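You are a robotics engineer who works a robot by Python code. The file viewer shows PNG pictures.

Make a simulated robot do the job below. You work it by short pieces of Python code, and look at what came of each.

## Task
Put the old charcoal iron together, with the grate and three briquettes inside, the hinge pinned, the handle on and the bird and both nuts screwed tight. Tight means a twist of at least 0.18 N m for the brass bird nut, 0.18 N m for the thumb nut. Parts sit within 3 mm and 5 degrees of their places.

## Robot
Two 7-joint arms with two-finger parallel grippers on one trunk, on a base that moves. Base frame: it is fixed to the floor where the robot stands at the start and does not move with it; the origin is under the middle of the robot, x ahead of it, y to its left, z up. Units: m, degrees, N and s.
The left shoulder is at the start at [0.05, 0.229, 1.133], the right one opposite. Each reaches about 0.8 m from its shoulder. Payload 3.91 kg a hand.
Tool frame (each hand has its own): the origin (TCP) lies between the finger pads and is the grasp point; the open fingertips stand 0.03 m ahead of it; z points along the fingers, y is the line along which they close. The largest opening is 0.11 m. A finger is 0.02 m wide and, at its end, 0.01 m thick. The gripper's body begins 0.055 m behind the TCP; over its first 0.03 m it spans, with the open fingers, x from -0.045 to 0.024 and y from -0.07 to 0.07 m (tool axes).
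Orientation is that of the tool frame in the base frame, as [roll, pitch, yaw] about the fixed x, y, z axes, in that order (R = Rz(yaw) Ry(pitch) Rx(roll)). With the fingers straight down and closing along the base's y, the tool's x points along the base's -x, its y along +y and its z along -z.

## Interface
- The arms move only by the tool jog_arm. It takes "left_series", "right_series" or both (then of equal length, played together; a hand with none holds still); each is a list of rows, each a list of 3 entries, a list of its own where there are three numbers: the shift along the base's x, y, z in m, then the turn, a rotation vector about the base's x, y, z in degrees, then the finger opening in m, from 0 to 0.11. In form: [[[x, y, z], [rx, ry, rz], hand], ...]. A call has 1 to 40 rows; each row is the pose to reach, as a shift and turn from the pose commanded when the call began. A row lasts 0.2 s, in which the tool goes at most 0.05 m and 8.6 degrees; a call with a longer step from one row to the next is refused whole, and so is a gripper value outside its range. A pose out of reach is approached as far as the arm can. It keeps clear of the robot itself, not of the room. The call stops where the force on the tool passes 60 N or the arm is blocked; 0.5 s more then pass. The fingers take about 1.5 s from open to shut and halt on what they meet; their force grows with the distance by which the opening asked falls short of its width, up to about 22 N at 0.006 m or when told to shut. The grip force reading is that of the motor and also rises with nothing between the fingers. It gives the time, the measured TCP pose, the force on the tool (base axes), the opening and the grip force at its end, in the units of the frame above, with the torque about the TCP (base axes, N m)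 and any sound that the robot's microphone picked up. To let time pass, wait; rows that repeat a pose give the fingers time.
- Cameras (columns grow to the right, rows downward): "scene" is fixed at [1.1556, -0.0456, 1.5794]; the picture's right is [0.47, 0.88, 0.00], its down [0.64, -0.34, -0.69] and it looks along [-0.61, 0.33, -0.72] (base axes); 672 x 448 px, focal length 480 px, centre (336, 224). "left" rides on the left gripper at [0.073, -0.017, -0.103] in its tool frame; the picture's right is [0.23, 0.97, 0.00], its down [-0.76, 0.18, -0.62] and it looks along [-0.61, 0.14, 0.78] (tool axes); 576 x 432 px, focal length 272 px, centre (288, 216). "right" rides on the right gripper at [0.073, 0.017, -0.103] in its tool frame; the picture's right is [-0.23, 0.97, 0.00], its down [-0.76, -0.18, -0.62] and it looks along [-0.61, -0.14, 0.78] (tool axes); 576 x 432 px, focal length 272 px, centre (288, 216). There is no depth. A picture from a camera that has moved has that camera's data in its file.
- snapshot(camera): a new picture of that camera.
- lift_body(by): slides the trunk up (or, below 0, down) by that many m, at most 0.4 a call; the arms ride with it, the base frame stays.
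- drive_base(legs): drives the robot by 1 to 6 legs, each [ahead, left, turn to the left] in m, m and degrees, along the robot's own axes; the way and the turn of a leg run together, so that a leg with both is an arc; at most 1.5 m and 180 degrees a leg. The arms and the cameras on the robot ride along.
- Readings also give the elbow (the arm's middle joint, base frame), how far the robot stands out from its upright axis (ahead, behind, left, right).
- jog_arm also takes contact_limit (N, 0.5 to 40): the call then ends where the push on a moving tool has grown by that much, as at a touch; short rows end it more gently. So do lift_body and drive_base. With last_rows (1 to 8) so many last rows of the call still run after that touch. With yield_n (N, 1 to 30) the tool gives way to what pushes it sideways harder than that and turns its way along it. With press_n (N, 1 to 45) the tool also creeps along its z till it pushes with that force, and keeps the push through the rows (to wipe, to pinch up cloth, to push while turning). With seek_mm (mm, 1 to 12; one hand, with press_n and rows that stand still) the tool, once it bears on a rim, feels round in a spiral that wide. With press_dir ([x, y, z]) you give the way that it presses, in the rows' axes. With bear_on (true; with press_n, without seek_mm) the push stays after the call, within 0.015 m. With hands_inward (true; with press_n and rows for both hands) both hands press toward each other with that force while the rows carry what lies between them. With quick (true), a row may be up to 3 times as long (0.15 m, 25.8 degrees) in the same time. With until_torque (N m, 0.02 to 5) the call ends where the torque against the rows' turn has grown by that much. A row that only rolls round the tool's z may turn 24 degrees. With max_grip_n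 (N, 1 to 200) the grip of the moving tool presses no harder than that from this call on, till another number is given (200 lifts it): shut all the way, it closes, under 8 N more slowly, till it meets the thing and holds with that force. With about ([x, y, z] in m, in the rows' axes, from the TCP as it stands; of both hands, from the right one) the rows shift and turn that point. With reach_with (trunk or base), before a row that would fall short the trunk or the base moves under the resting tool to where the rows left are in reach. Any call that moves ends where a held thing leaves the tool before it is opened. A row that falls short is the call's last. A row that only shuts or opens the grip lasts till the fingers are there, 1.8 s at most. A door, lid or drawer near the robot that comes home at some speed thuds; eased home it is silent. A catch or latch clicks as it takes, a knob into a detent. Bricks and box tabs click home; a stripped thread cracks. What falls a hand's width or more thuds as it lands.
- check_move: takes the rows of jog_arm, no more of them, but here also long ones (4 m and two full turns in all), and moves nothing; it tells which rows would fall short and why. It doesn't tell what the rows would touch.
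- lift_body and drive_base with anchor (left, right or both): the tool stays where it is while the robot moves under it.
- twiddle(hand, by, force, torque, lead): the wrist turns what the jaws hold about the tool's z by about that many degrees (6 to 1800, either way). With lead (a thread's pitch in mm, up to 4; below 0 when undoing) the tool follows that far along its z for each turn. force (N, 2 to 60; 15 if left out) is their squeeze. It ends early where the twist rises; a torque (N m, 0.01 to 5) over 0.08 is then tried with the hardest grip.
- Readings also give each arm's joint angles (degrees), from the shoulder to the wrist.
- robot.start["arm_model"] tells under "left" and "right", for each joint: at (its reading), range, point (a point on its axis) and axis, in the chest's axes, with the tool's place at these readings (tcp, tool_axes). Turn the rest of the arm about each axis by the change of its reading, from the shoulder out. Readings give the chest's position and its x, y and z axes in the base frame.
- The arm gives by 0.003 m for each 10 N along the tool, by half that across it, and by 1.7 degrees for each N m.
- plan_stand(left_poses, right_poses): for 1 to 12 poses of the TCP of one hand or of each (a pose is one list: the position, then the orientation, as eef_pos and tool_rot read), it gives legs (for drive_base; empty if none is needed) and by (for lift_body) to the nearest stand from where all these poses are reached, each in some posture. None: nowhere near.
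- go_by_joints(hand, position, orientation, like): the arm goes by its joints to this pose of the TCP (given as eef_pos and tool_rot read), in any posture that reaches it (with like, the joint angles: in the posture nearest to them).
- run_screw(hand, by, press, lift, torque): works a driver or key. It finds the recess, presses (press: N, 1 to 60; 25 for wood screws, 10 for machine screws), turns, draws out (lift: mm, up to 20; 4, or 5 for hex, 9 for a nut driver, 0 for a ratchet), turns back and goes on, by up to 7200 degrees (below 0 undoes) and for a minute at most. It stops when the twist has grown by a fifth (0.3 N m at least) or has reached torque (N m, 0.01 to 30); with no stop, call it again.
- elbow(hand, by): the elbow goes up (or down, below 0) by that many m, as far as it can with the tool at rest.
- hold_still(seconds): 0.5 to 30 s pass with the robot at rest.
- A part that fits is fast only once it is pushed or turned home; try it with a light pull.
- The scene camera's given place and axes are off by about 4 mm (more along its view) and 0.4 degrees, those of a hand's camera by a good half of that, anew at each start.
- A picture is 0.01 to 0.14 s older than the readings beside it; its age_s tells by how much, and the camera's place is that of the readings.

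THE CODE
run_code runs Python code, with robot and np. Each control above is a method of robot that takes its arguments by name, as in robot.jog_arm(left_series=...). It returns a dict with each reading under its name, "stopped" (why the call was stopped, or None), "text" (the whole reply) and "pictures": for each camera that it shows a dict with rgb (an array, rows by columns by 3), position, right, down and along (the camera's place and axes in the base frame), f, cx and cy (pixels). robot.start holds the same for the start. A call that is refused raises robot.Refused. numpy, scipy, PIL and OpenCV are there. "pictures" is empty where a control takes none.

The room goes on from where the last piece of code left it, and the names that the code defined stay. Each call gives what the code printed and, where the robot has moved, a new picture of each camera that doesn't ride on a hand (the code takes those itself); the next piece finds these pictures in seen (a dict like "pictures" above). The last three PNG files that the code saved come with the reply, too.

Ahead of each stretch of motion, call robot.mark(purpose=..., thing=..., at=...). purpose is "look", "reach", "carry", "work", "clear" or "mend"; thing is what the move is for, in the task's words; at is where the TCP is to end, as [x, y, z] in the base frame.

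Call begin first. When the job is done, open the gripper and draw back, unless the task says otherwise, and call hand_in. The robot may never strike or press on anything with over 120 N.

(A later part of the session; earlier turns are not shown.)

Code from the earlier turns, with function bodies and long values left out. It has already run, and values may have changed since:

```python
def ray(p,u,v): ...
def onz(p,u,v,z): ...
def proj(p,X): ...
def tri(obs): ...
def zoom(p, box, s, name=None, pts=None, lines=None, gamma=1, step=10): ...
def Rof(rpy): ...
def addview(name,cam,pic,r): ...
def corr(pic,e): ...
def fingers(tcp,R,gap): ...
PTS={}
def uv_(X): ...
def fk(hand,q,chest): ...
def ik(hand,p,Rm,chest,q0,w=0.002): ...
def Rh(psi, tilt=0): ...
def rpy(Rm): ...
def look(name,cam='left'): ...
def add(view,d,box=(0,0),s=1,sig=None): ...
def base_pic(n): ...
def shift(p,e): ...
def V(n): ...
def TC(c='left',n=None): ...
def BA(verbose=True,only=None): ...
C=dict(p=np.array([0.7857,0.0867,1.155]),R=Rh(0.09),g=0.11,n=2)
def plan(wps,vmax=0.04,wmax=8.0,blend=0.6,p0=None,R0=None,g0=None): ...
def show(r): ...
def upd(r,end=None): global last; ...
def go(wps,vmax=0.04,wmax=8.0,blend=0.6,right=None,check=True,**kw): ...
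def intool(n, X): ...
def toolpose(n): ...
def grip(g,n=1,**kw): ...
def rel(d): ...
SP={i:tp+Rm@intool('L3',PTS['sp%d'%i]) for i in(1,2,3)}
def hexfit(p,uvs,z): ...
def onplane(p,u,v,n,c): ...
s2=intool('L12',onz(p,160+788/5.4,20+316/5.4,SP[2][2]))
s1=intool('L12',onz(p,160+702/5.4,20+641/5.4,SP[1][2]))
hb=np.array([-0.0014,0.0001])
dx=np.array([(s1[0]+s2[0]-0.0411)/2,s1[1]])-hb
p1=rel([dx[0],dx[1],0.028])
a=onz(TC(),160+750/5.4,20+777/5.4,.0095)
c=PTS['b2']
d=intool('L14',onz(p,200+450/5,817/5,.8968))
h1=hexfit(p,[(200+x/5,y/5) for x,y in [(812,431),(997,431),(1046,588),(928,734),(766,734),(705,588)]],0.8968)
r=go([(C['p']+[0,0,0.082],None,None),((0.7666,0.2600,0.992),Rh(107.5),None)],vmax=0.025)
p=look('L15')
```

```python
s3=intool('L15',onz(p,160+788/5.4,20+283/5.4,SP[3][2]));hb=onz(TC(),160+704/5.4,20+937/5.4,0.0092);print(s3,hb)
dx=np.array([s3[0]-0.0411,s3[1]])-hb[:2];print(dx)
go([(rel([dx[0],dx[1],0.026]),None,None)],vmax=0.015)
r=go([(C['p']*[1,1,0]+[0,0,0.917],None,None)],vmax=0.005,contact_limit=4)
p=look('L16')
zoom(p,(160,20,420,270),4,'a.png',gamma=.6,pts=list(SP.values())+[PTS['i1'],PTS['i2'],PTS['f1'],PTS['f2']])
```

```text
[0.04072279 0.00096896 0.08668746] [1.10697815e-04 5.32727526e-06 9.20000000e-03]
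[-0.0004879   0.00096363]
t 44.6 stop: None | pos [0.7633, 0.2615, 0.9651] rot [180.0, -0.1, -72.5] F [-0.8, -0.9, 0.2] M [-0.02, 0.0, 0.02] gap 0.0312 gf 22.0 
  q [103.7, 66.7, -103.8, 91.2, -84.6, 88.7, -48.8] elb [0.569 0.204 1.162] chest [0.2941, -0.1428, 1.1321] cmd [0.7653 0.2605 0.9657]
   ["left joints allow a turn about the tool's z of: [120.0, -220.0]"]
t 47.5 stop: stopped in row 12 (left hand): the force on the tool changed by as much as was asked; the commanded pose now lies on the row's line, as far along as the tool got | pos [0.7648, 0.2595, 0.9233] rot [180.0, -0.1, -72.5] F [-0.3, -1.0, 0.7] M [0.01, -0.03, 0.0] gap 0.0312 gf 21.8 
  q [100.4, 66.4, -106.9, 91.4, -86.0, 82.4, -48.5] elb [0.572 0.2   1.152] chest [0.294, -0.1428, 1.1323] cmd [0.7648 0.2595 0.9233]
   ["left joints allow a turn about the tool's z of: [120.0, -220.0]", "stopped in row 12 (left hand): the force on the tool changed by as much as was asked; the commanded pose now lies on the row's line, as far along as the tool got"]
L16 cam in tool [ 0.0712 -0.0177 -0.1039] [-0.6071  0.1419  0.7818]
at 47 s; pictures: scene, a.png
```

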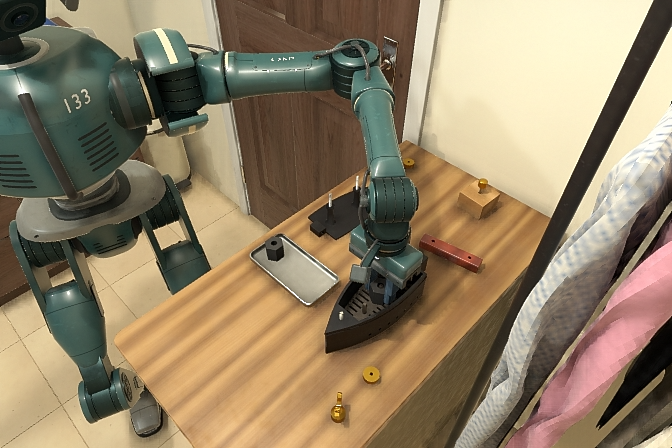

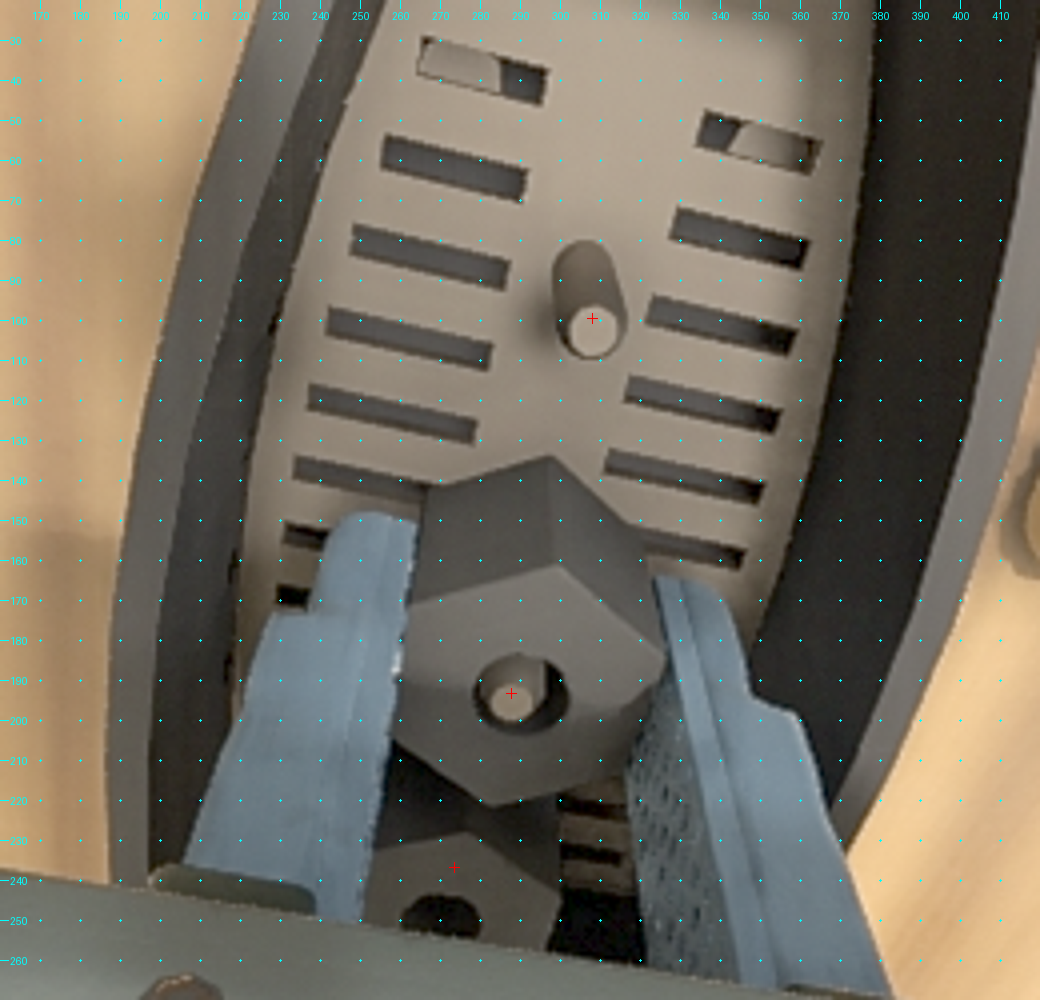

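```python
robot.mark(purpose="clear",thing="briquette",at=[0.765,0.26,0.98])
grip(0.038)
c=h1[0]
robot.mark(purpose="reach",thing="briquette",at=[c[0],c[1],0.91])
go([(C['p']+[0,0,0.062],None,None),((c[0],c[1],0.975),Rh(107.1),0.044),((c[0],c[1],0.938),None,None)],vmax=0.035)
p=look('L17')
zoom(p,(200,60,440,280),5,'a.png',gamma=.7,pts=[c])
```

```text
t 48.0 stop: None | pos [0.7647, 0.2595, 0.9232] rot [180.0, -0.1, -72.5] F [0.6, 1.2, -0.1] M [-0.04, 0.01, -0.02] gap 0.0383 gf 0.1 
  q [100.4, 66.5, -106.9, 91.5, -86.0, 82.4, -48.4] elb [0.572 0.2   1.152] chest [0.2941, -0.1428, 1.1324] cmd [0.7648 0.2595 0.9232]
   ["left joints allow a turn about the tool's z of: [120.0, -220.0]", 'left_mean force: [-0.24, 0.08, 0.11]']
t 50.8 stop: None | pos [0.5775, 0.1446, 0.9369] rot [-179.8, 0.3, -72.5] F [0.0, -0.7, -0.3] M [0.02, -0.01, 0.0] gap 0.0443 gf 0.1 
  q [102.9, 81.9, -104.8, 141.5, -90.7, 87.6, -13.2] elb [0.506 0.252 1.141] chest [0.2941, -0.1428, 1.1324] cmd [0.5763 0.1437 0.9376]
   ["left joints allow a turn about the tool's z of: [150.0, -180.0]"]
L17 cam in tool [ 0.0732 -0.0173 -0.104 ] [-0.6071  0.1418  0.7818]
at 51 s; pictures: scene, a.png
```

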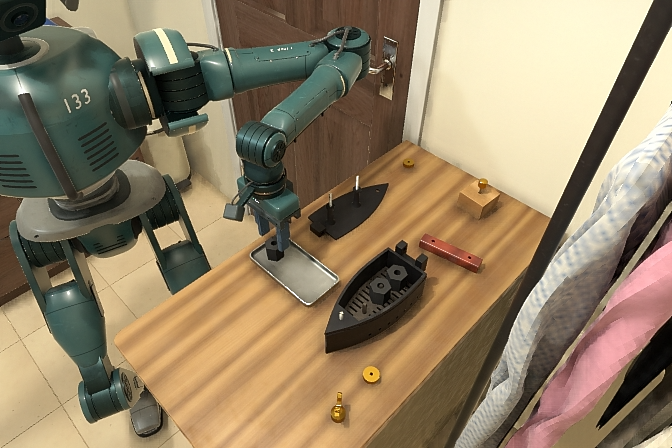

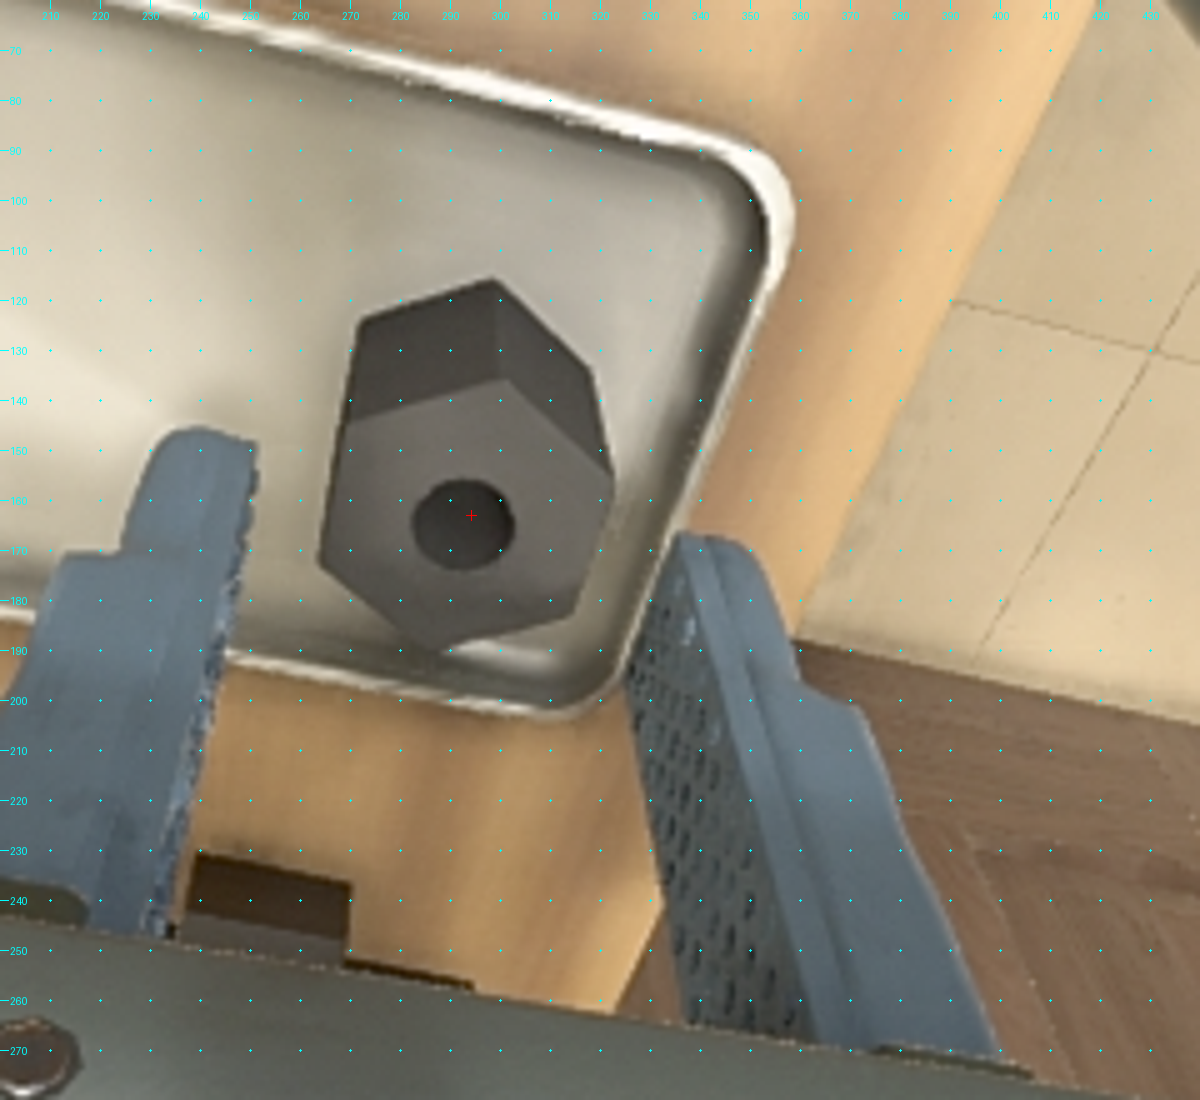

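```python
d=intool('L17',onz(p,200+463/5,60+524/5,.8968));print(d)
go([(rel([d[0]*.7,d[1]*.6,d[2]-0.014]),None,0.040)],vmax=0.02)
r=grip(0.0,2);zg=r['left_eef_pos'][2]-0.8968
assert 0.029<r['left_finger_gap']<0.033 and r['left_gripper_force']>18
robot.mark(purpose="carry",thing="briquette",at=[0.7792,0.2212,0.928])
r=go([(C['p']+[0,0,0.08],None,None),((0.7790,0.2214,0.993),Rh(107.5),None)],vmax=0.025)
p=look('L18')
zoom(p,(160,0,420,270),5,'a.png',gamma=.6,pts=list(SP.values())+[PTS['stt'],PTS['f1'],PTS['f2']])
```

```text
[-0.00034302  0.00164297  0.04064036]
t 51.7 stop: None | pos [0.5737, 0.1431, 0.9109] rot [-179.9, 0.3, -72.6] F [0.7, -0.3, -0.3] M [-0.02, -0.02, 0.0] gap 0.0413 gf 0.0 
  q [99.0, 81.8, -107.3, 141.8, -96.0, 84.1, -12.6] elb [0.505 0.251 1.138] chest [0.2941, -0.1428, 1.1324] cmd [0.5749 0.1435 0.911 ]
   ["left joints allow a turn about the tool's z of: [160.0, -180.0]"]
t 52.5 stop: None | pos [0.5739, 0.1431, 0.911] rot [-179.9, 0.3, -72.6] F [-0.6, 0.3, 0.1] M [-0.01, -0.02, -0.01] gap 0.0316 gf 22.1 
  q [99.0, 81.8, -107.3, 141.8, -96.0, 84.1, -12.6] elb [0.505 0.251 1.138] chest [0.2941, -0.1428, 1.1324] cmd [0.5747 0.1434 0.911 ]
   ["left joints allow a turn about the tool's z of: [160.0, -180.0]", 'left_mean force: [0.18, 0.26, 0.17]']
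t 55.7 stop: None | pos [0.7782, 0.2219, 0.9935] rot [-179.9, 0.3, -72.6] F [0.5, 0.4, -0.1] M [0.02, 0.01, -0.03] gap 0.0316 gf 21.8 
  q [106.2, 60.9, -103.0, 90.6, -82.5, 91.3, -43.7] elb [0.588 0.181 1.177] chest [0.2942, -0.1428, 1.1318] cmd [0.7789 0.2215 0.9931]
   ["left joints allow a turn about the tool's z of: [120.0, -210.0]"]
L18 cam in tool [ 0.0733 -0.0195 -0.1012] [-0.6068  0.1434  0.7818]
at 56 s; pictures: scene, a.png
```

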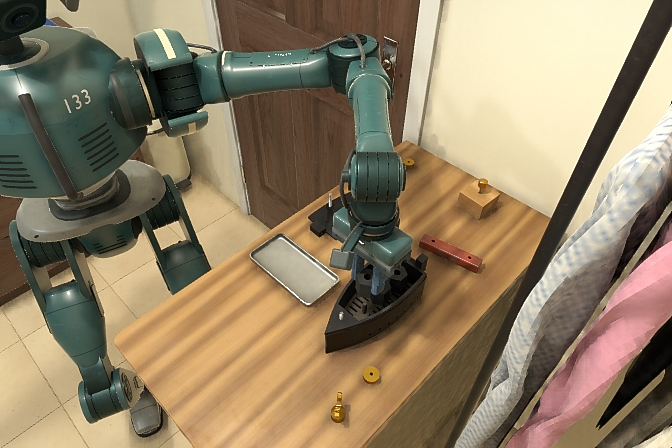

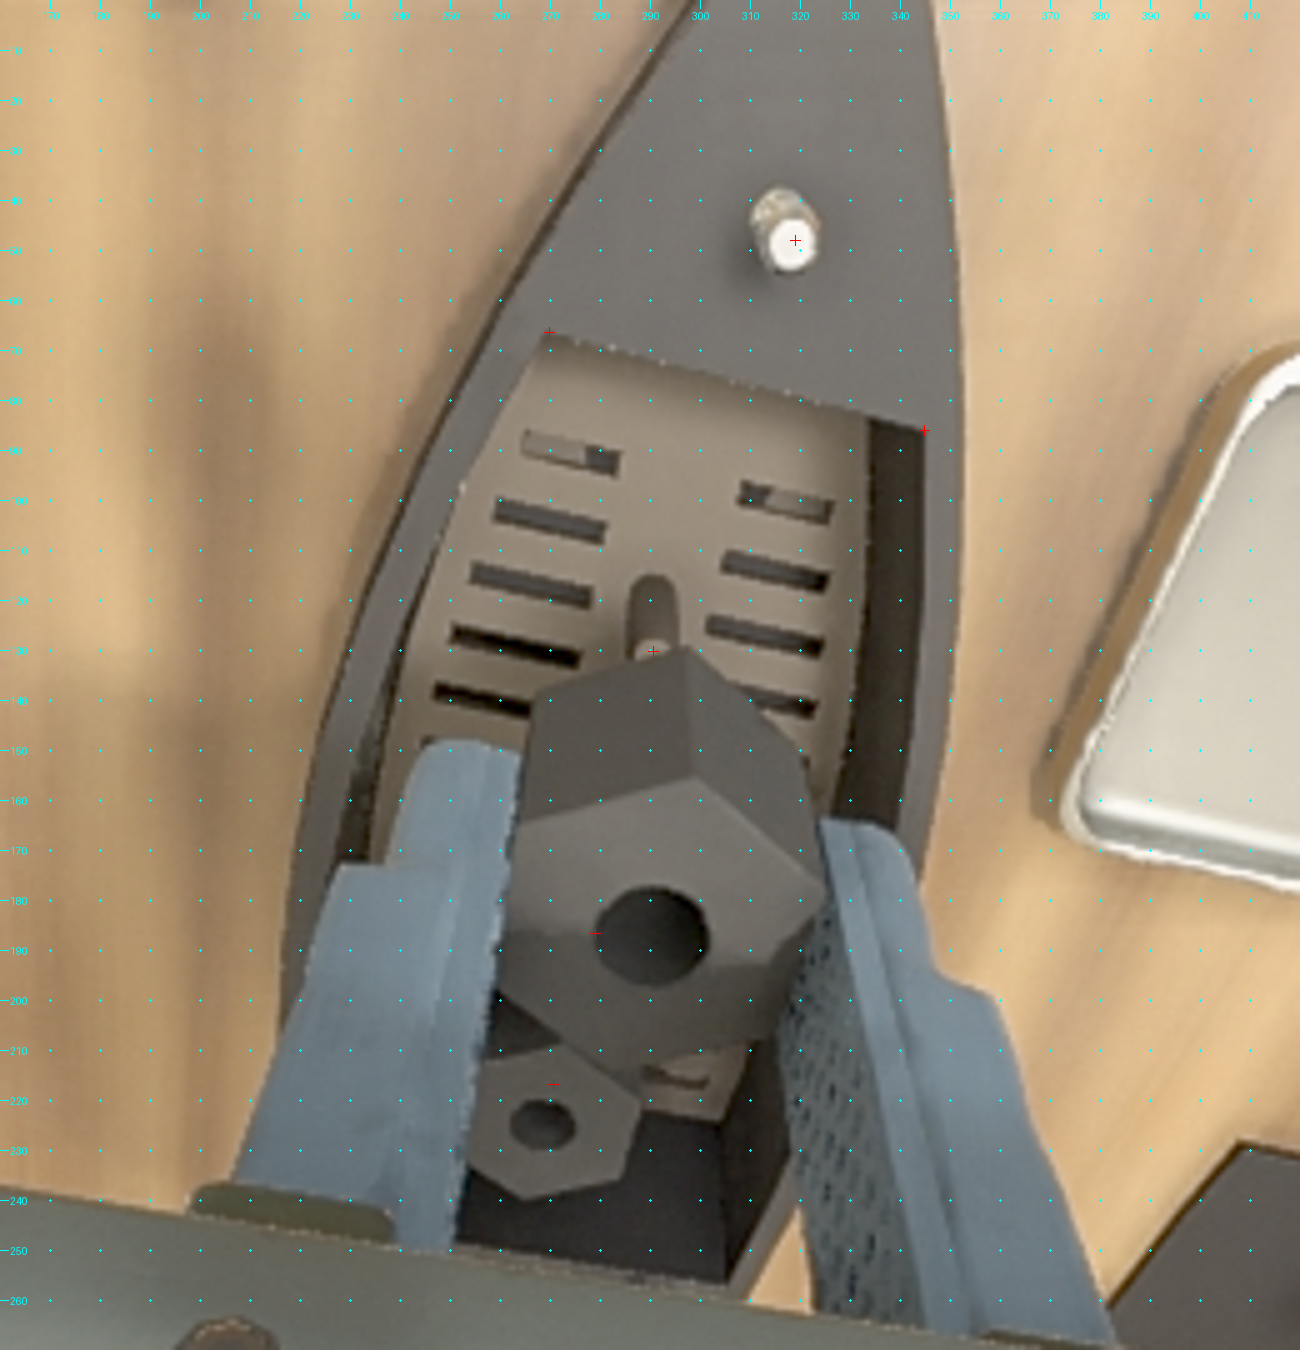

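```python
add('L18',dict(stt=(793,243),f1=(924,431),f2=(545,333)),(160,0),5)
s3=intool('L18',onz(p,160+652/5,655/5,SP[3][2]));hb=onz(TC(),160+651/5,937/5,0.0142);print(s3,hb)
dx=s3[:2]-hb[:2];print(dx)
go([(rel([dx[0],dx[1],0.034]),None,None)],vmax=0.015)
r=go([(C['p']*[1,1,0]+[0,0,0.921],None,None)],vmax=0.005,contact_limit=4)
p=look('L19')
zoom(p,(160,20,420,270),4,'a.png',gamma=.6,pts=list(SP.values())+[PTS['i1'],PTS['i2'],PTS['f1'],PTS['f2']])
zoom(V('scene'),(300,165,400,245),12,'b.png',gamma=.55)
zoom(V('right'),(430,50,576,160),9,'c.png',gamma=.55)
```

```text
[0.00125104 0.00022427 0.08829422] [ 0.00047472 -0.00013983  0.0142    ]
[0.00077632 0.0003641 ]
t 56.9 stop: None | pos [0.7786, 0.22, 0.9591] rot [-179.9, 0.4, -72.6] F [-0.2, 0.4, 0.7] M [0.0, 0.02, 0.0] gap 0.0316 gf 22.2 
  q [102.6, 61.3, -103.9, 91.6, -84.4, 87.2, -43.2] elb [0.587 0.187 1.163] chest [0.2941, -0.1427, 1.1318] cmd [0.7787 0.2205 0.9591]
   ["left joints allow a turn about the tool's z of: [130.0, -210.0]"]
t 59.3 stop: stopped in row 10 (left hand): the force on the tool changed by as much as was asked; the commanded pose now lies on the row's line, as far along as the tool got | pos [0.7787, 0.2215, 0.9292] rot [-179.7, 0.3, -72.6] F [0.9, -0.2, 0.9] M [-0.05, -0.01, 0.02] gap 0.0316 gf 22.2 
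  q [99.0, 61.3, -104.5, 91.5, -86.1, 83.5, -43.2] elb [0.585 0.183 1.152] chest [0.294, -0.1429, 1.1318] cmd [0.7787 0.2215 0.9292]
   ["left joints allow a turn about the tool's z of: [130.0, -210.0]", "stopped in row 10 (left hand): the force on the tool changed by as much as was asked; the commanded pose now lies on the row's line, as far along as the tool got"]
L19 cam in tool [ 0.0731 -0.0176 -0.1022] [-0.6079  0.1447  0.7807]
at 59 s; pictures: scene, a.png, b.png, c.png
```

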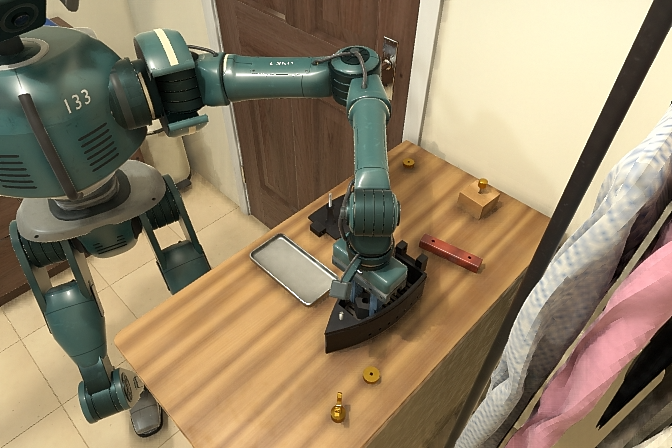

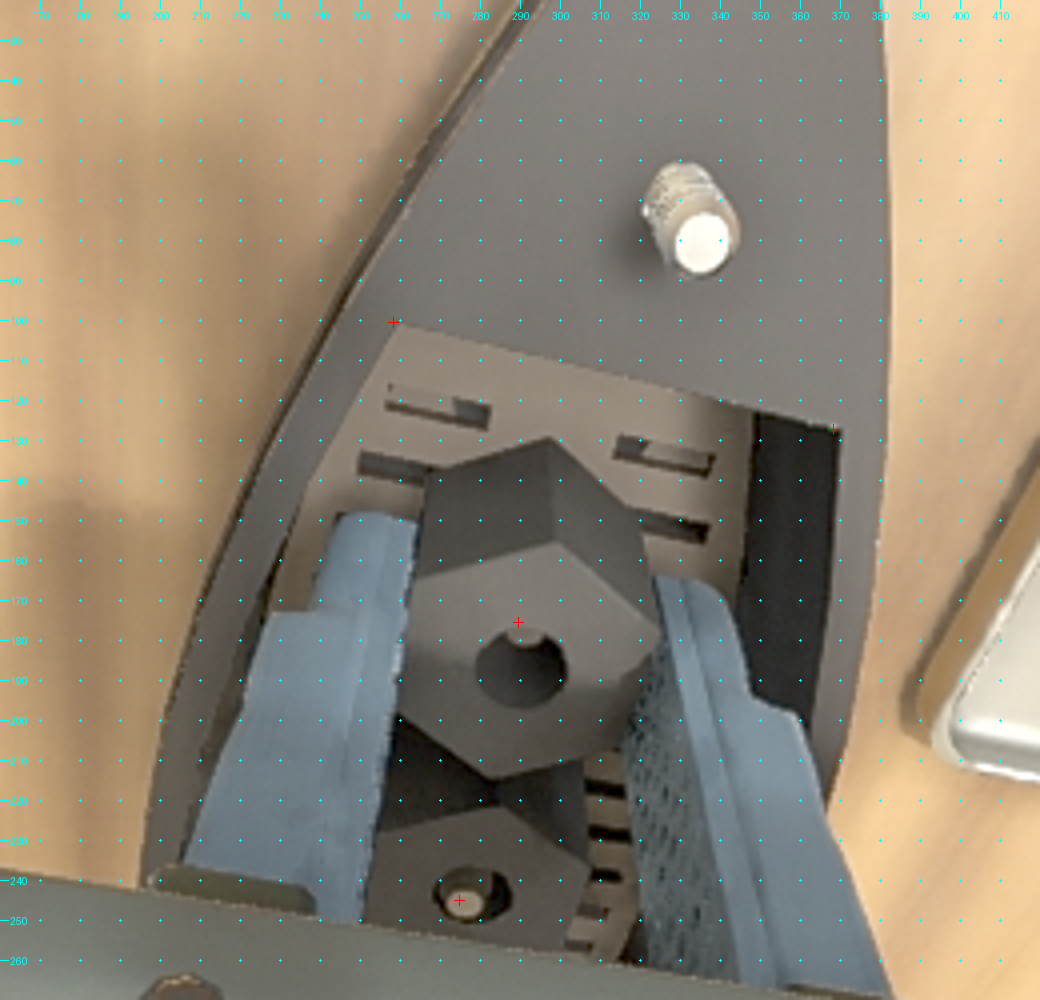

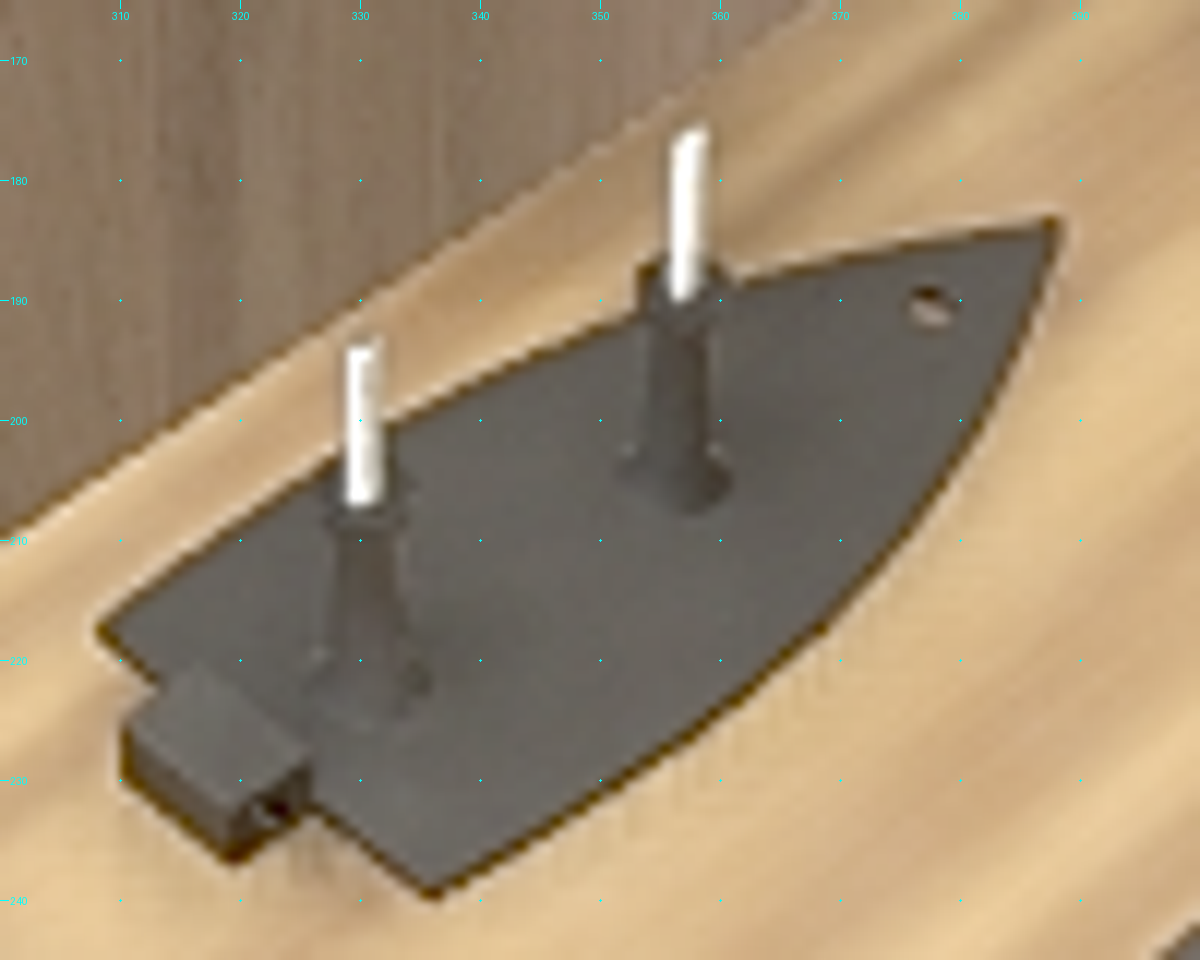

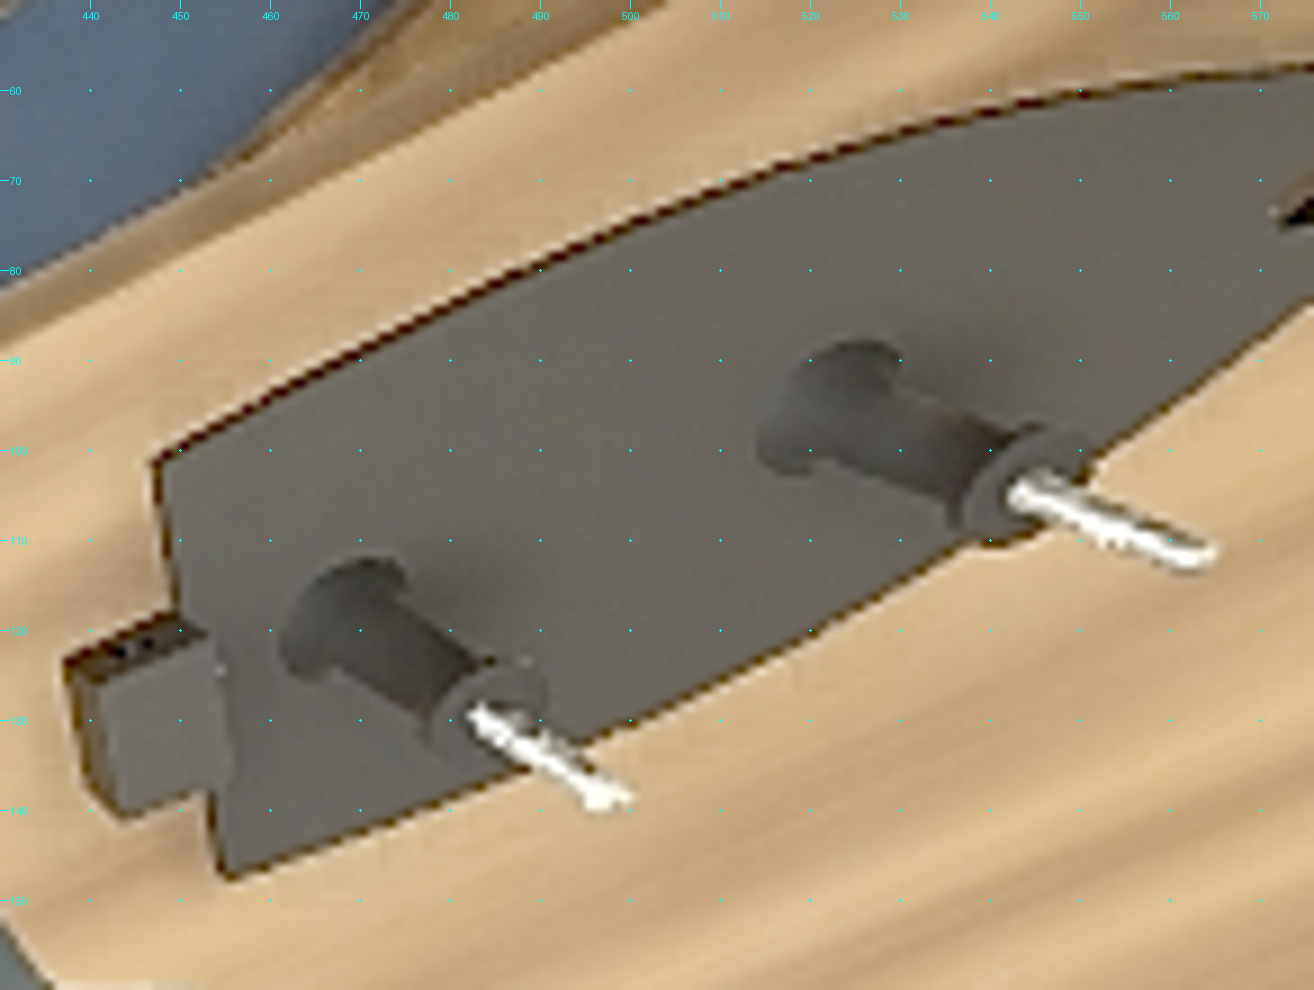

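```python
print(tri([(V('scene'),356.8,189.3),(V('right'),543.6,105.1)]),PTS['st1'],PTS['st2'])
robot.mark(purpose="clear",thing="briquette",at=[0.779,0.221,0.985])
grip(0.037)
c=(PTS['st1']+PTS['st2'])/2
robot.mark(purpose="reach",thing="lid",at=[c[0],c[1],0.94])
w=[(C['p']+[0,0,0.06],None,None),((c[0],c[1],1.015),Rh(190),0.098),((c[0],c[1],0.988),Rh(195.3),None)]
go(w,vmax=0.035)
p=look('L20')
zoom(p,(100,0,576,280),3.2,'a.png',gamma=.6,pts=[PTS[k] for k in['st1','st2','lid_c1','lid_c2','lid_tip','lid_hole']])
zoom(robot.snapshot(camera='scene')['pictures']['scene'],(310,230,450,365),6,'b.png',gamma=.6)
```

```text
(array([0.53004187, 0.3505199 , 0.90897412]), [array([ 0.2, -0.2]), array([-0.5,  0. ])]) [0.54858513 0.27837538 0.94233365] [0.52836918 0.35067223 0.94280113]
t 59.9 stop: None | pos [0.78, 0.2208, 0.9301] rot [-179.9, 0.4, -72.0] F [-0.2, 0.4, 0.5] M [-0.04, -0.02, 0.01] gap 0.0372 gf 0.0 
  q [99.0, 61.1, -104.4, 91.3, -86.1, 83.5, -42.7] elb [0.589 0.178 1.152] chest [0.2941, -0.1428, 1.1318] cmd [0.7794 0.2212 0.9296]
   ["left joints allow a turn about the tool's z of: [130.0, -210.0]", 'left_mean force: [0.04, -0.17, -0.11]']
t 63.5 stop: None | pos [0.5389, 0.315, 0.9882] rot [179.7, -0.1, 15.6] F [0.8, 0.2, 0.8] M [-0.01, 0.02, 0.05] gap 0.0988 gf 0.1 
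  q [104.0, 111.3, -90.6, 128.0, -86.2, 102.7, 32.6] elb [0.357 0.289 1.106] chest [0.2958, -0.1435, 1.133] cmd [0.5386 0.3147 0.9881]
   ["left joints allow a turn about the tool's z of: [200.0, -140.0]"]
L20 cam in tool [ 0.074  -0.0167 -0.1024] [-0.6059  0.1386  0.7834]
at 64 s; pictures: scene, a.png, b.png
```

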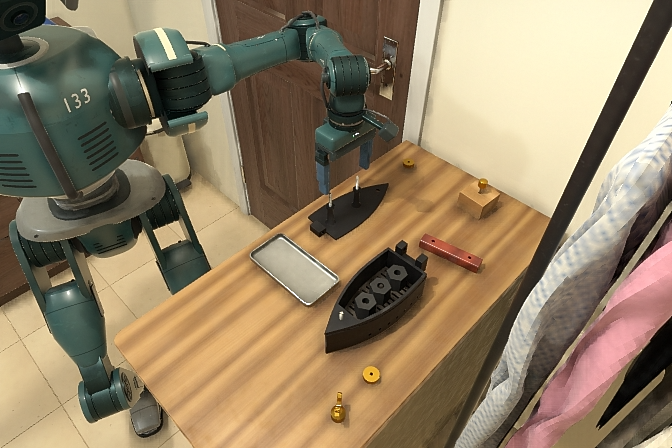

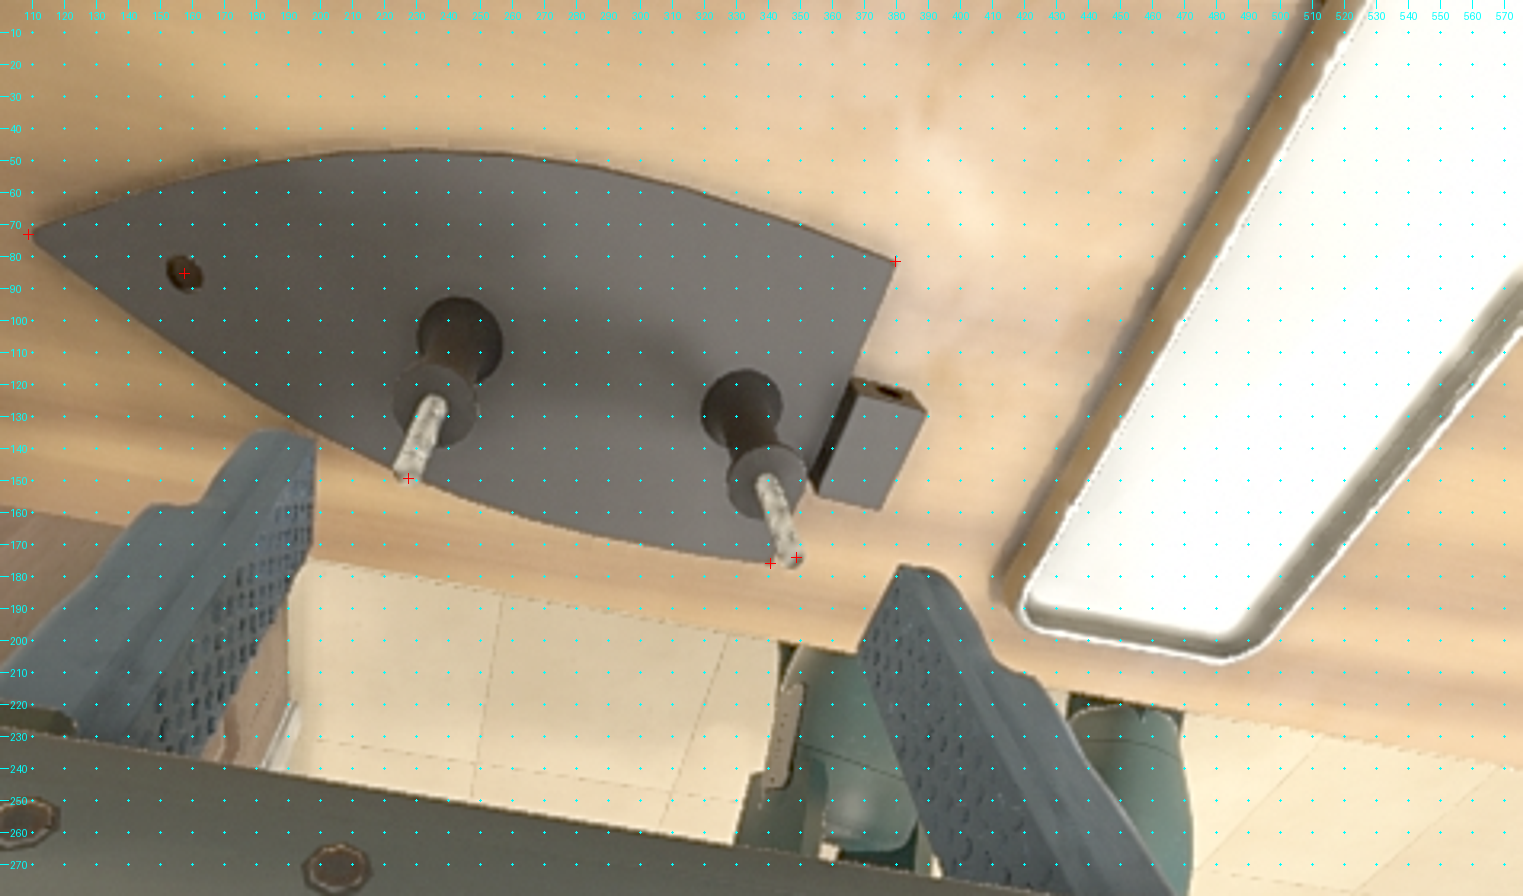

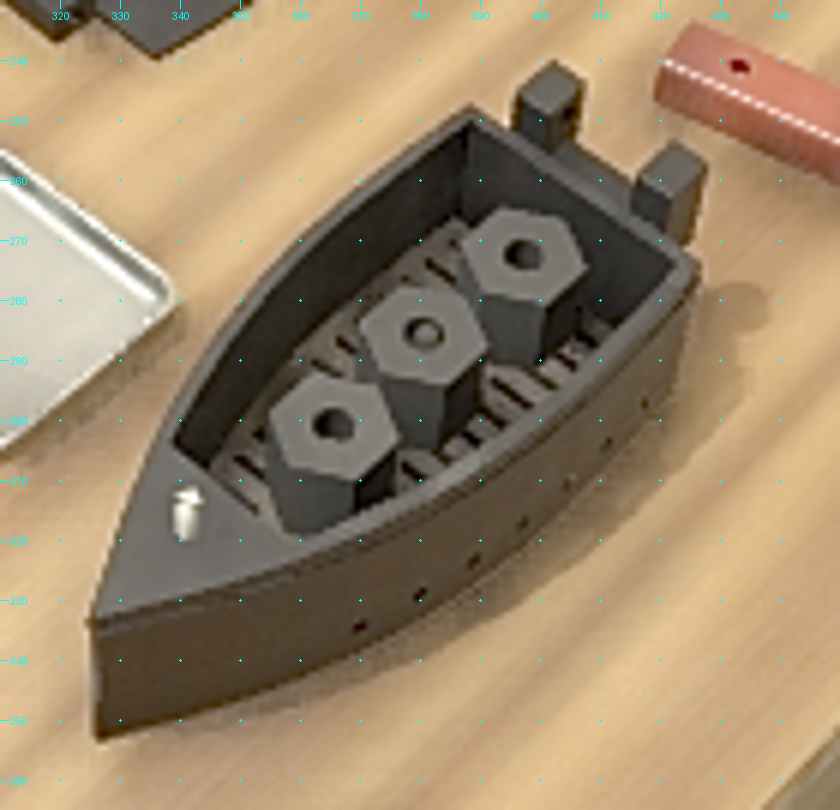

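```python
add('L20',dict(lid_tip=(29,234),lid_hole=(184,273),lid_c2=(897,262),st2=(407,475),st1=(790,558),ll_a=(866,393),ll_b=(927,410),ll_c=(880,512),ll_d=(818,495),ll_h=(888,392),sc2=(434,404),sc1=(767,482)),(100,0),3.2,sig=.5)
add('scene',dict(ll_a=(308,752),ll_b=(232,803),ll_c=(122,717),ll_d=(200,663),ll_h=(272,810),sc2=(682,292),sc1=(362,497)),(300,165),12,sig=.5)
add('right',dict(ll_d=(212,634),ll_c=(98,686),ll_b=(122,822),sc2=(1022,496),sc1=(481,715)),(430,50),9,sig=.5)
add('left',dict(ll_c=(78,219),ll_b=(81,329)),(270,80),5.8,sig=.5)
BA(only='L20')
for k in['st1','st2','sc1','sc2','lid_hole','lid_tip','lid_c1','lid_c2','ll_a','ll_b','ll_c','ll_d','ll_h']:print(k,intool('L20',PTS[k]).round(4))
```

```text
lid_c2 [0.5958 0.2661 0.8627] {'scene': (-0.1, -0.1), 'left': (-0.2, -0.1), 'right': (0.1, 0.3), 'L20': (-0.2, -0.1)}
lid_tip [0.5022 0.4505 0.8622] {'scene': (-0.1, 0.0), 'left': (-0.1, -0.0), 'L20': (-0.1, -0.0)}
lid_hole [0.5115 0.416  0.8631] {'scene': (0.2, -0.2), 'left': (-0.1, -0.1), 'L20': (0.1, -0.1)}
st1 [0.5481 0.2787 0.942 ] {'scene': (0.2, -0.3), 'left': (0.5, -0.7), 'right': (0.0, 0.1), 'L20': (0.6, -0.2)}
st2 [0.5285 0.3508 0.9424] {'scene': (-0.1, 0.2), 'left': (0.0, 0.2), 'right': (-0.2, 0.0), 'L20': (-0.2, 0.2)}
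ll_a [0.5693 0.2576 0.8755] {'L20': (0.0, 0.1), 'scene': (0.3, 0.2)}
ll_b [0.5729 0.2405 0.8739] {'L20': (-0.1, 0.2), 'scene': (-0.1, 0.6), 'right': (0.2, -0.0), 'left': (-0.0, 0.3)}
ll_c [0.5454 0.2332 0.8747] {'L20': (-0.2, -0.1), 'scene': (-0.4, -0.1), 'right': (0.2, 0.0), 'left': (-0.4, 0.0)}
ll_d [0.5411 0.251  0.8745] {'L20': (-0.3, 0.1), 'scene': (0.0, 0.1), 'right': (-0.2, 0.5)}
ll_h [0.5709 0.2493 0.8674] {'L20': (0.0, 0.0), 'scene': (0.1, 0.1)}
sc2 [0.5295 0.351  0.9089] {'L20': (0.3, -0.1), 'scene': (0.2, -0.5), 'right': (0.1, -0.3)}
sc1 [0.5482 0.2784 0.9077] {'L20': (0.1, -0.0), 'scene': (0.0, -0.0), 'right': (0.1, -0.2)}

 scene [2.5 2.2 5.6] [-0.07  0.35 -0.16]
 left [-0.7 -0.4 -0.5] [-0.04 -0.18  0.03]
 right [-2.  -2.  -1.4] [ 0.23 -0.13  0.02][0.00944878 0.0299146  0.00080479] 61.41153407003297
left [-0.5  0.   0.1] [-0.01  0.    0.01]
right [ 0.1 -0.4  0.1] [-0.03  0.   -0.02]
L1 [-0.1  0.4  0.4] [0.03 0.   0.03]
R1 [-0.4  0.8  0.3] [0.04 0.01 0.02]
L2 [0.3 0.2 0.7] [ 0.01  0.   -0.  ]
L3 [-0.4 -0.4 -0.8] [-0.01  0.   -0.01]
L4 [ 0.4  0.2 -0.1] [ 0.    0.   -0.03]
L5 [-0.1 -0.5  0.3] [-0.03 -0.   -0.03]
L6 [0.9 0.7 0.1] [ 0.03 -0.01  0.03]
L7 [-0.2 -0.7 -0.3] [-0.01  0.01 -0.  ]
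L18 [-0.1 -0.1 -0.2] [-0.  0. -0.]
L20 [ 0.  -0.3  0. ] [ 0.    0.01 -0.01]
st1 [-0.0016  0.0373  0.0458]
st2 [-0.0011 -0.0374  0.0453]
sc1 [-0.0018  0.0376  0.0801]
sc2 [-0.0001 -0.0374  0.0788]
lid_hole [-1.000e-04 -1.049e-01  1.244e-01]
lid_tip [ 0.0002 -0.1406  0.1253]
lid_c1 [-0.0449  0.0608  0.1254]
lid_c2 [0.0406 0.0622 0.1253]
ll_a [0.0128 0.0633 0.1125]
ll_b [0.0117 0.0806 0.1141]
ll_c [-0.0167  0.0803  0.1131]
ll_d [-0.0162  0.062   0.1134]
ll_h [0.0121 0.0717 0.1205]
at 64 s; pictures: none, as the robot has not moved
```

```python
go([(rel([-0.0013,0,0.046]),Rh(194.8),0.092)],vmax=0.02)
r=grip(0.0,2)
assert 0.075<r['left_finger_gap']<0.084 and r['left_gripper_force']>18
p=look('L21')
zoom(p,(30,30,480,280),3.3,'a.png',gamma=.6,pts=[PTS[k] for k in['st1','st2','lid_c1','lid_c2','lid_tip','lid_hole']])
robot.mark(purpose="carry",thing="lid",at=[0.765,0.267,1.008])
r=go([(C['p']+[0,0,0.03],None,None)],vmax=0.012)
p=look('L22')
zoom(p,(30,30,480,280),3.3,'b.png',gamma=.6)
```

```text
t 64.7 stop: None | pos [0.5383, 0.315, 0.9436] rot [179.9, 0.0, 15.0] F [-0.1, -0.7, 0.0] M [-0.02, -0.04, 0.0] gap 0.092 gf 0.1 
  q [99.6, 113.0, -97.0, 129.1, -91.6, 93.6, 31.2] elb [0.347 0.289 1.113] chest [0.2958, -0.1435, 1.133] cmd [0.5376 0.3145 0.9424]
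   ["left joints allow a turn about the tool's z of: [200.0, -140.0]"]
t 65.8 stop: None | pos [0.5382, 0.3151, 0.9435] rot [179.9, 0.0, 15.0] F [-1.1, -0.2, -0.1] M [-0.01, -0.04, -0.01] gap 0.0793 gf 22.1 
  q [99.6, 113.0, -97.0, 129.1, -91.6, 93.6, 31.2] elb [0.347 0.289 1.113] chest [0.2958, -0.1435, 1.133] cmd [0.5377 0.3146 0.9427]
   ["left joints allow a turn about the tool's z of: [200.0, -140.0]", 'left_mean force: [0.21, 0.15, -0.15]']
L21 cam in tool [ 0.0715 -0.0174 -0.1016] [-0.6051  0.1415  0.7835]
t 67.3 stop: None | pos [0.5368, 0.3154, 0.9712] rot [179.8, 0.1, 15.0] F [-0.2, -0.2, -5.4] M [-0.07, -0.01, -0.02] gap 0.0793 gf 21.8 
  q [101.9, 112.3, -92.0, 128.7, -87.7, 99.7, 31.7] elb [0.351 0.289 1.112] chest [0.2951, -0.1427, 1.1303] cmd [0.5377 0.3146 0.9727]
   ["left joints allow a turn about the tool's z of: [200.0, -140.0]"]
L22 cam in tool [ 0.0724 -0.0184 -0.1036] [-0.6064  0.1431  0.7821]
at 67 s; pictures: scene, a.png, b.png
```

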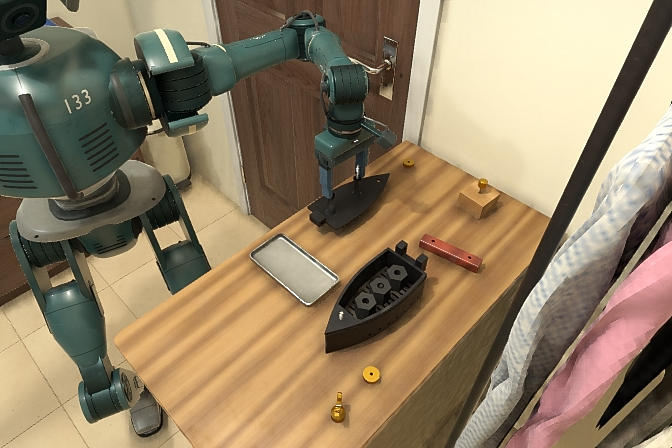

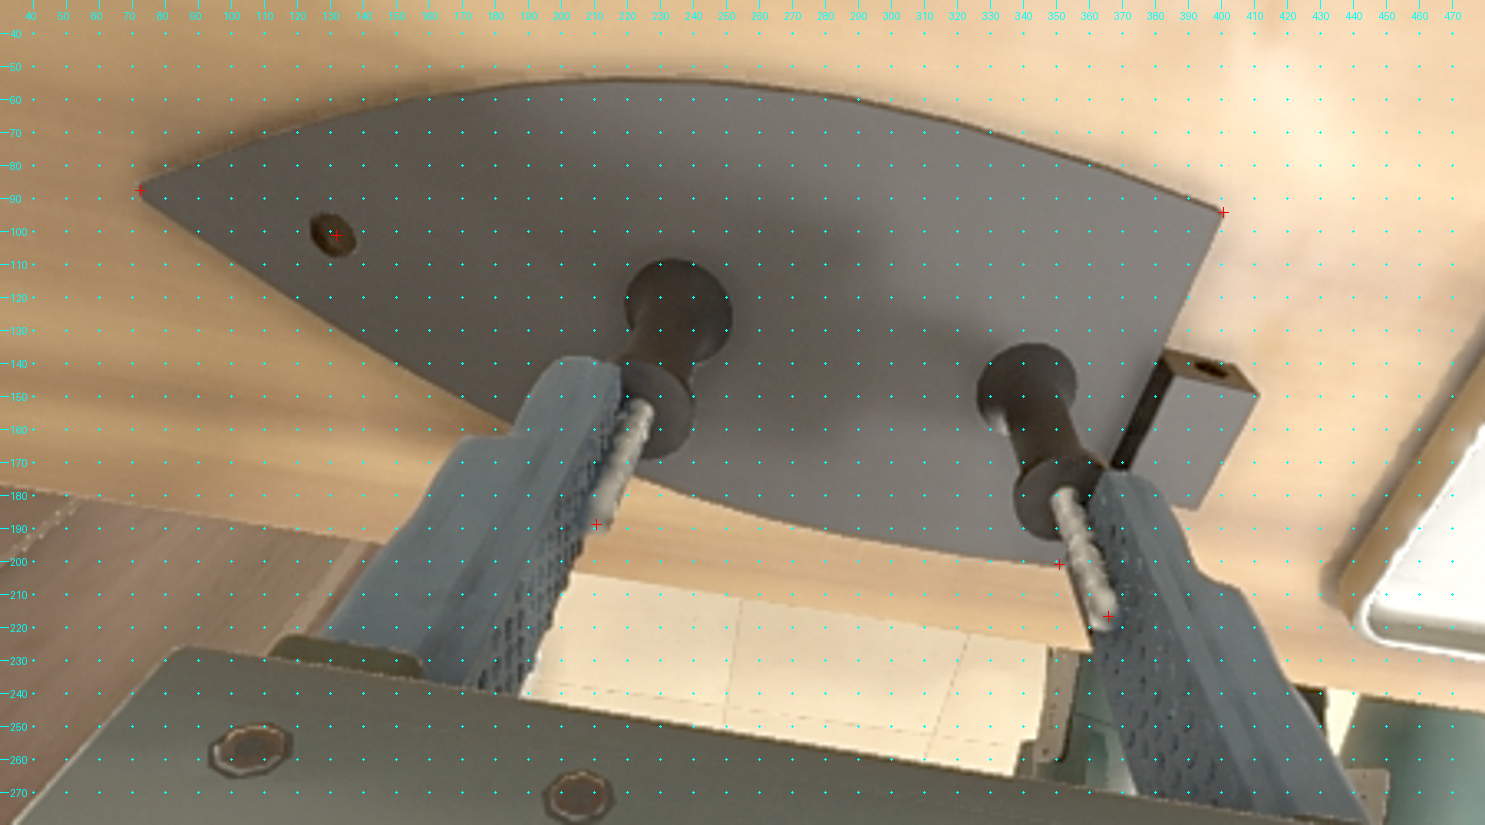

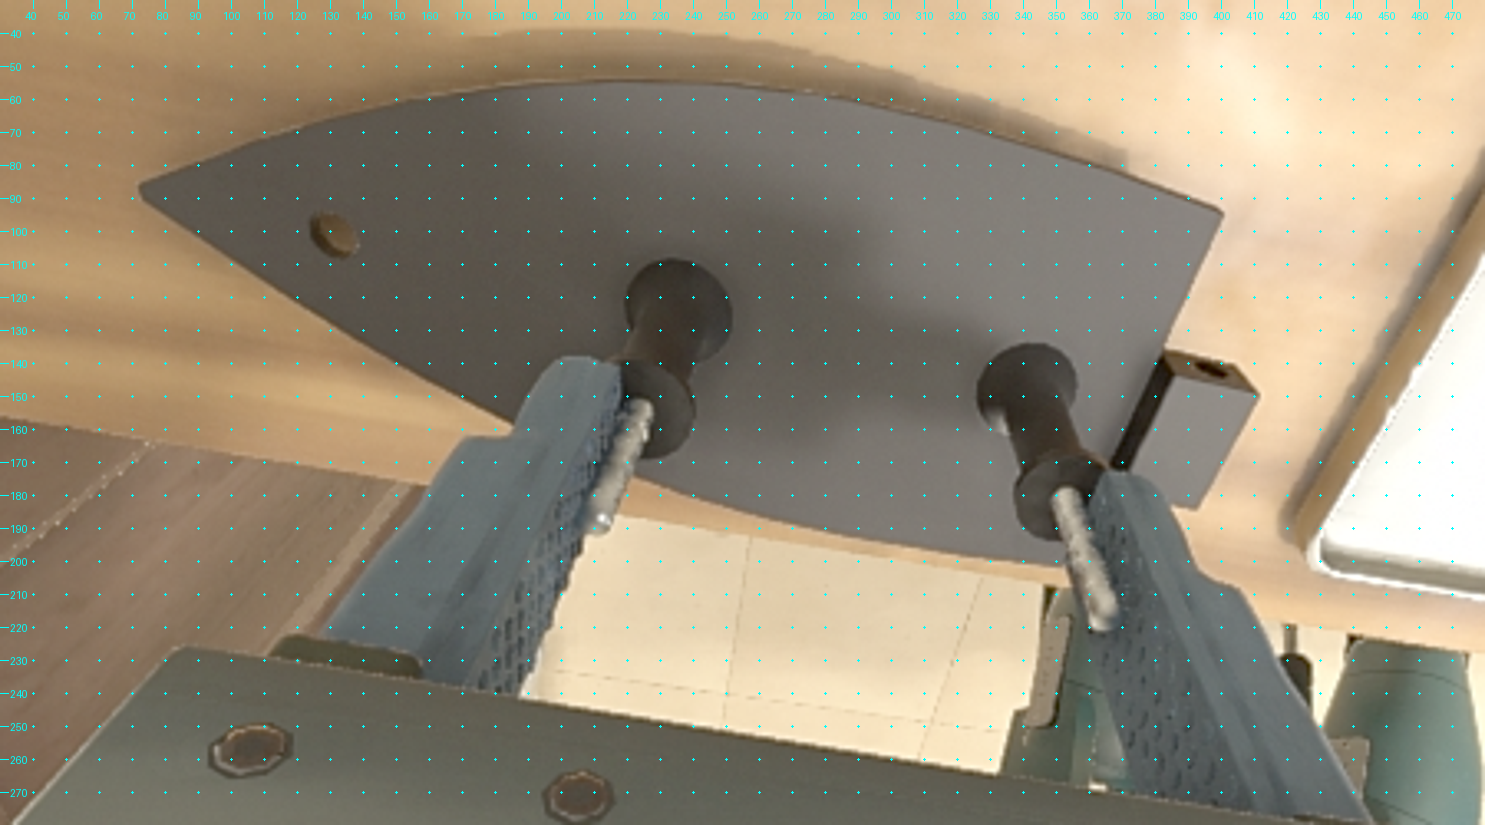

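```python
add('L21',dict(lid_tip=(136,188),lid_hole=(333,235),lid_c2=(1224,212),ll_a=(1178,374),ll_b=(1261,394),ll_c=(1197,509),ll_h=(1211,369),sc2=(641,412),sc1=(1066,499),st1=(1102,620),st2=(599,522)),(30,30),3.3,sig=.6)
w=[(C['p']+[0.005,0,0.05],Rh(185),None),((0.66,0.29,1.045),Rh(100),None),((0.7642,0.2667,1.045),Rh(22),None),((0.7642,0.2667,1.034),Rh(17.6),None)]
go(w,vmax=0.025,wmax=7,check='only')
go(w,vmax=0.025,wmax=7)
p=look('L23')
zoom(p,(30,30,480,280),3.3,'a.png',gamma=.6,pts=[PTS[k] for k in['stt','tip','body_c1','lug1_a','lug1_b','lug1_c','lug1_d','lug2_a','lug2_b','hole1','h1','h2']])
```

```text
28 every row is in reach
t 73.4 stop: None | pos [0.7632, 0.2665, 1.0347] rot [179.8, -0.1, -162.0] F [-0.6, -1.0, -5.8] M [0.05, 0.0, -0.03] gap 0.0793 gf 21.8 
  q [99.0, 66.0, -85.3, 88.6, -86.7, 103.1, -139.0] elb [0.571 0.202 1.153] chest [0.2952, -0.1428, 1.1303] cmd [0.7642 0.2667 1.034 ]
   ["left joints allow a turn about the tool's z of: [30.0, -310.0]"]
L23 cam in tool [ 0.073  -0.0156 -0.1006] [-0.6077  0.1429  0.7811]
at 73 s; pictures: scene, a.png
```

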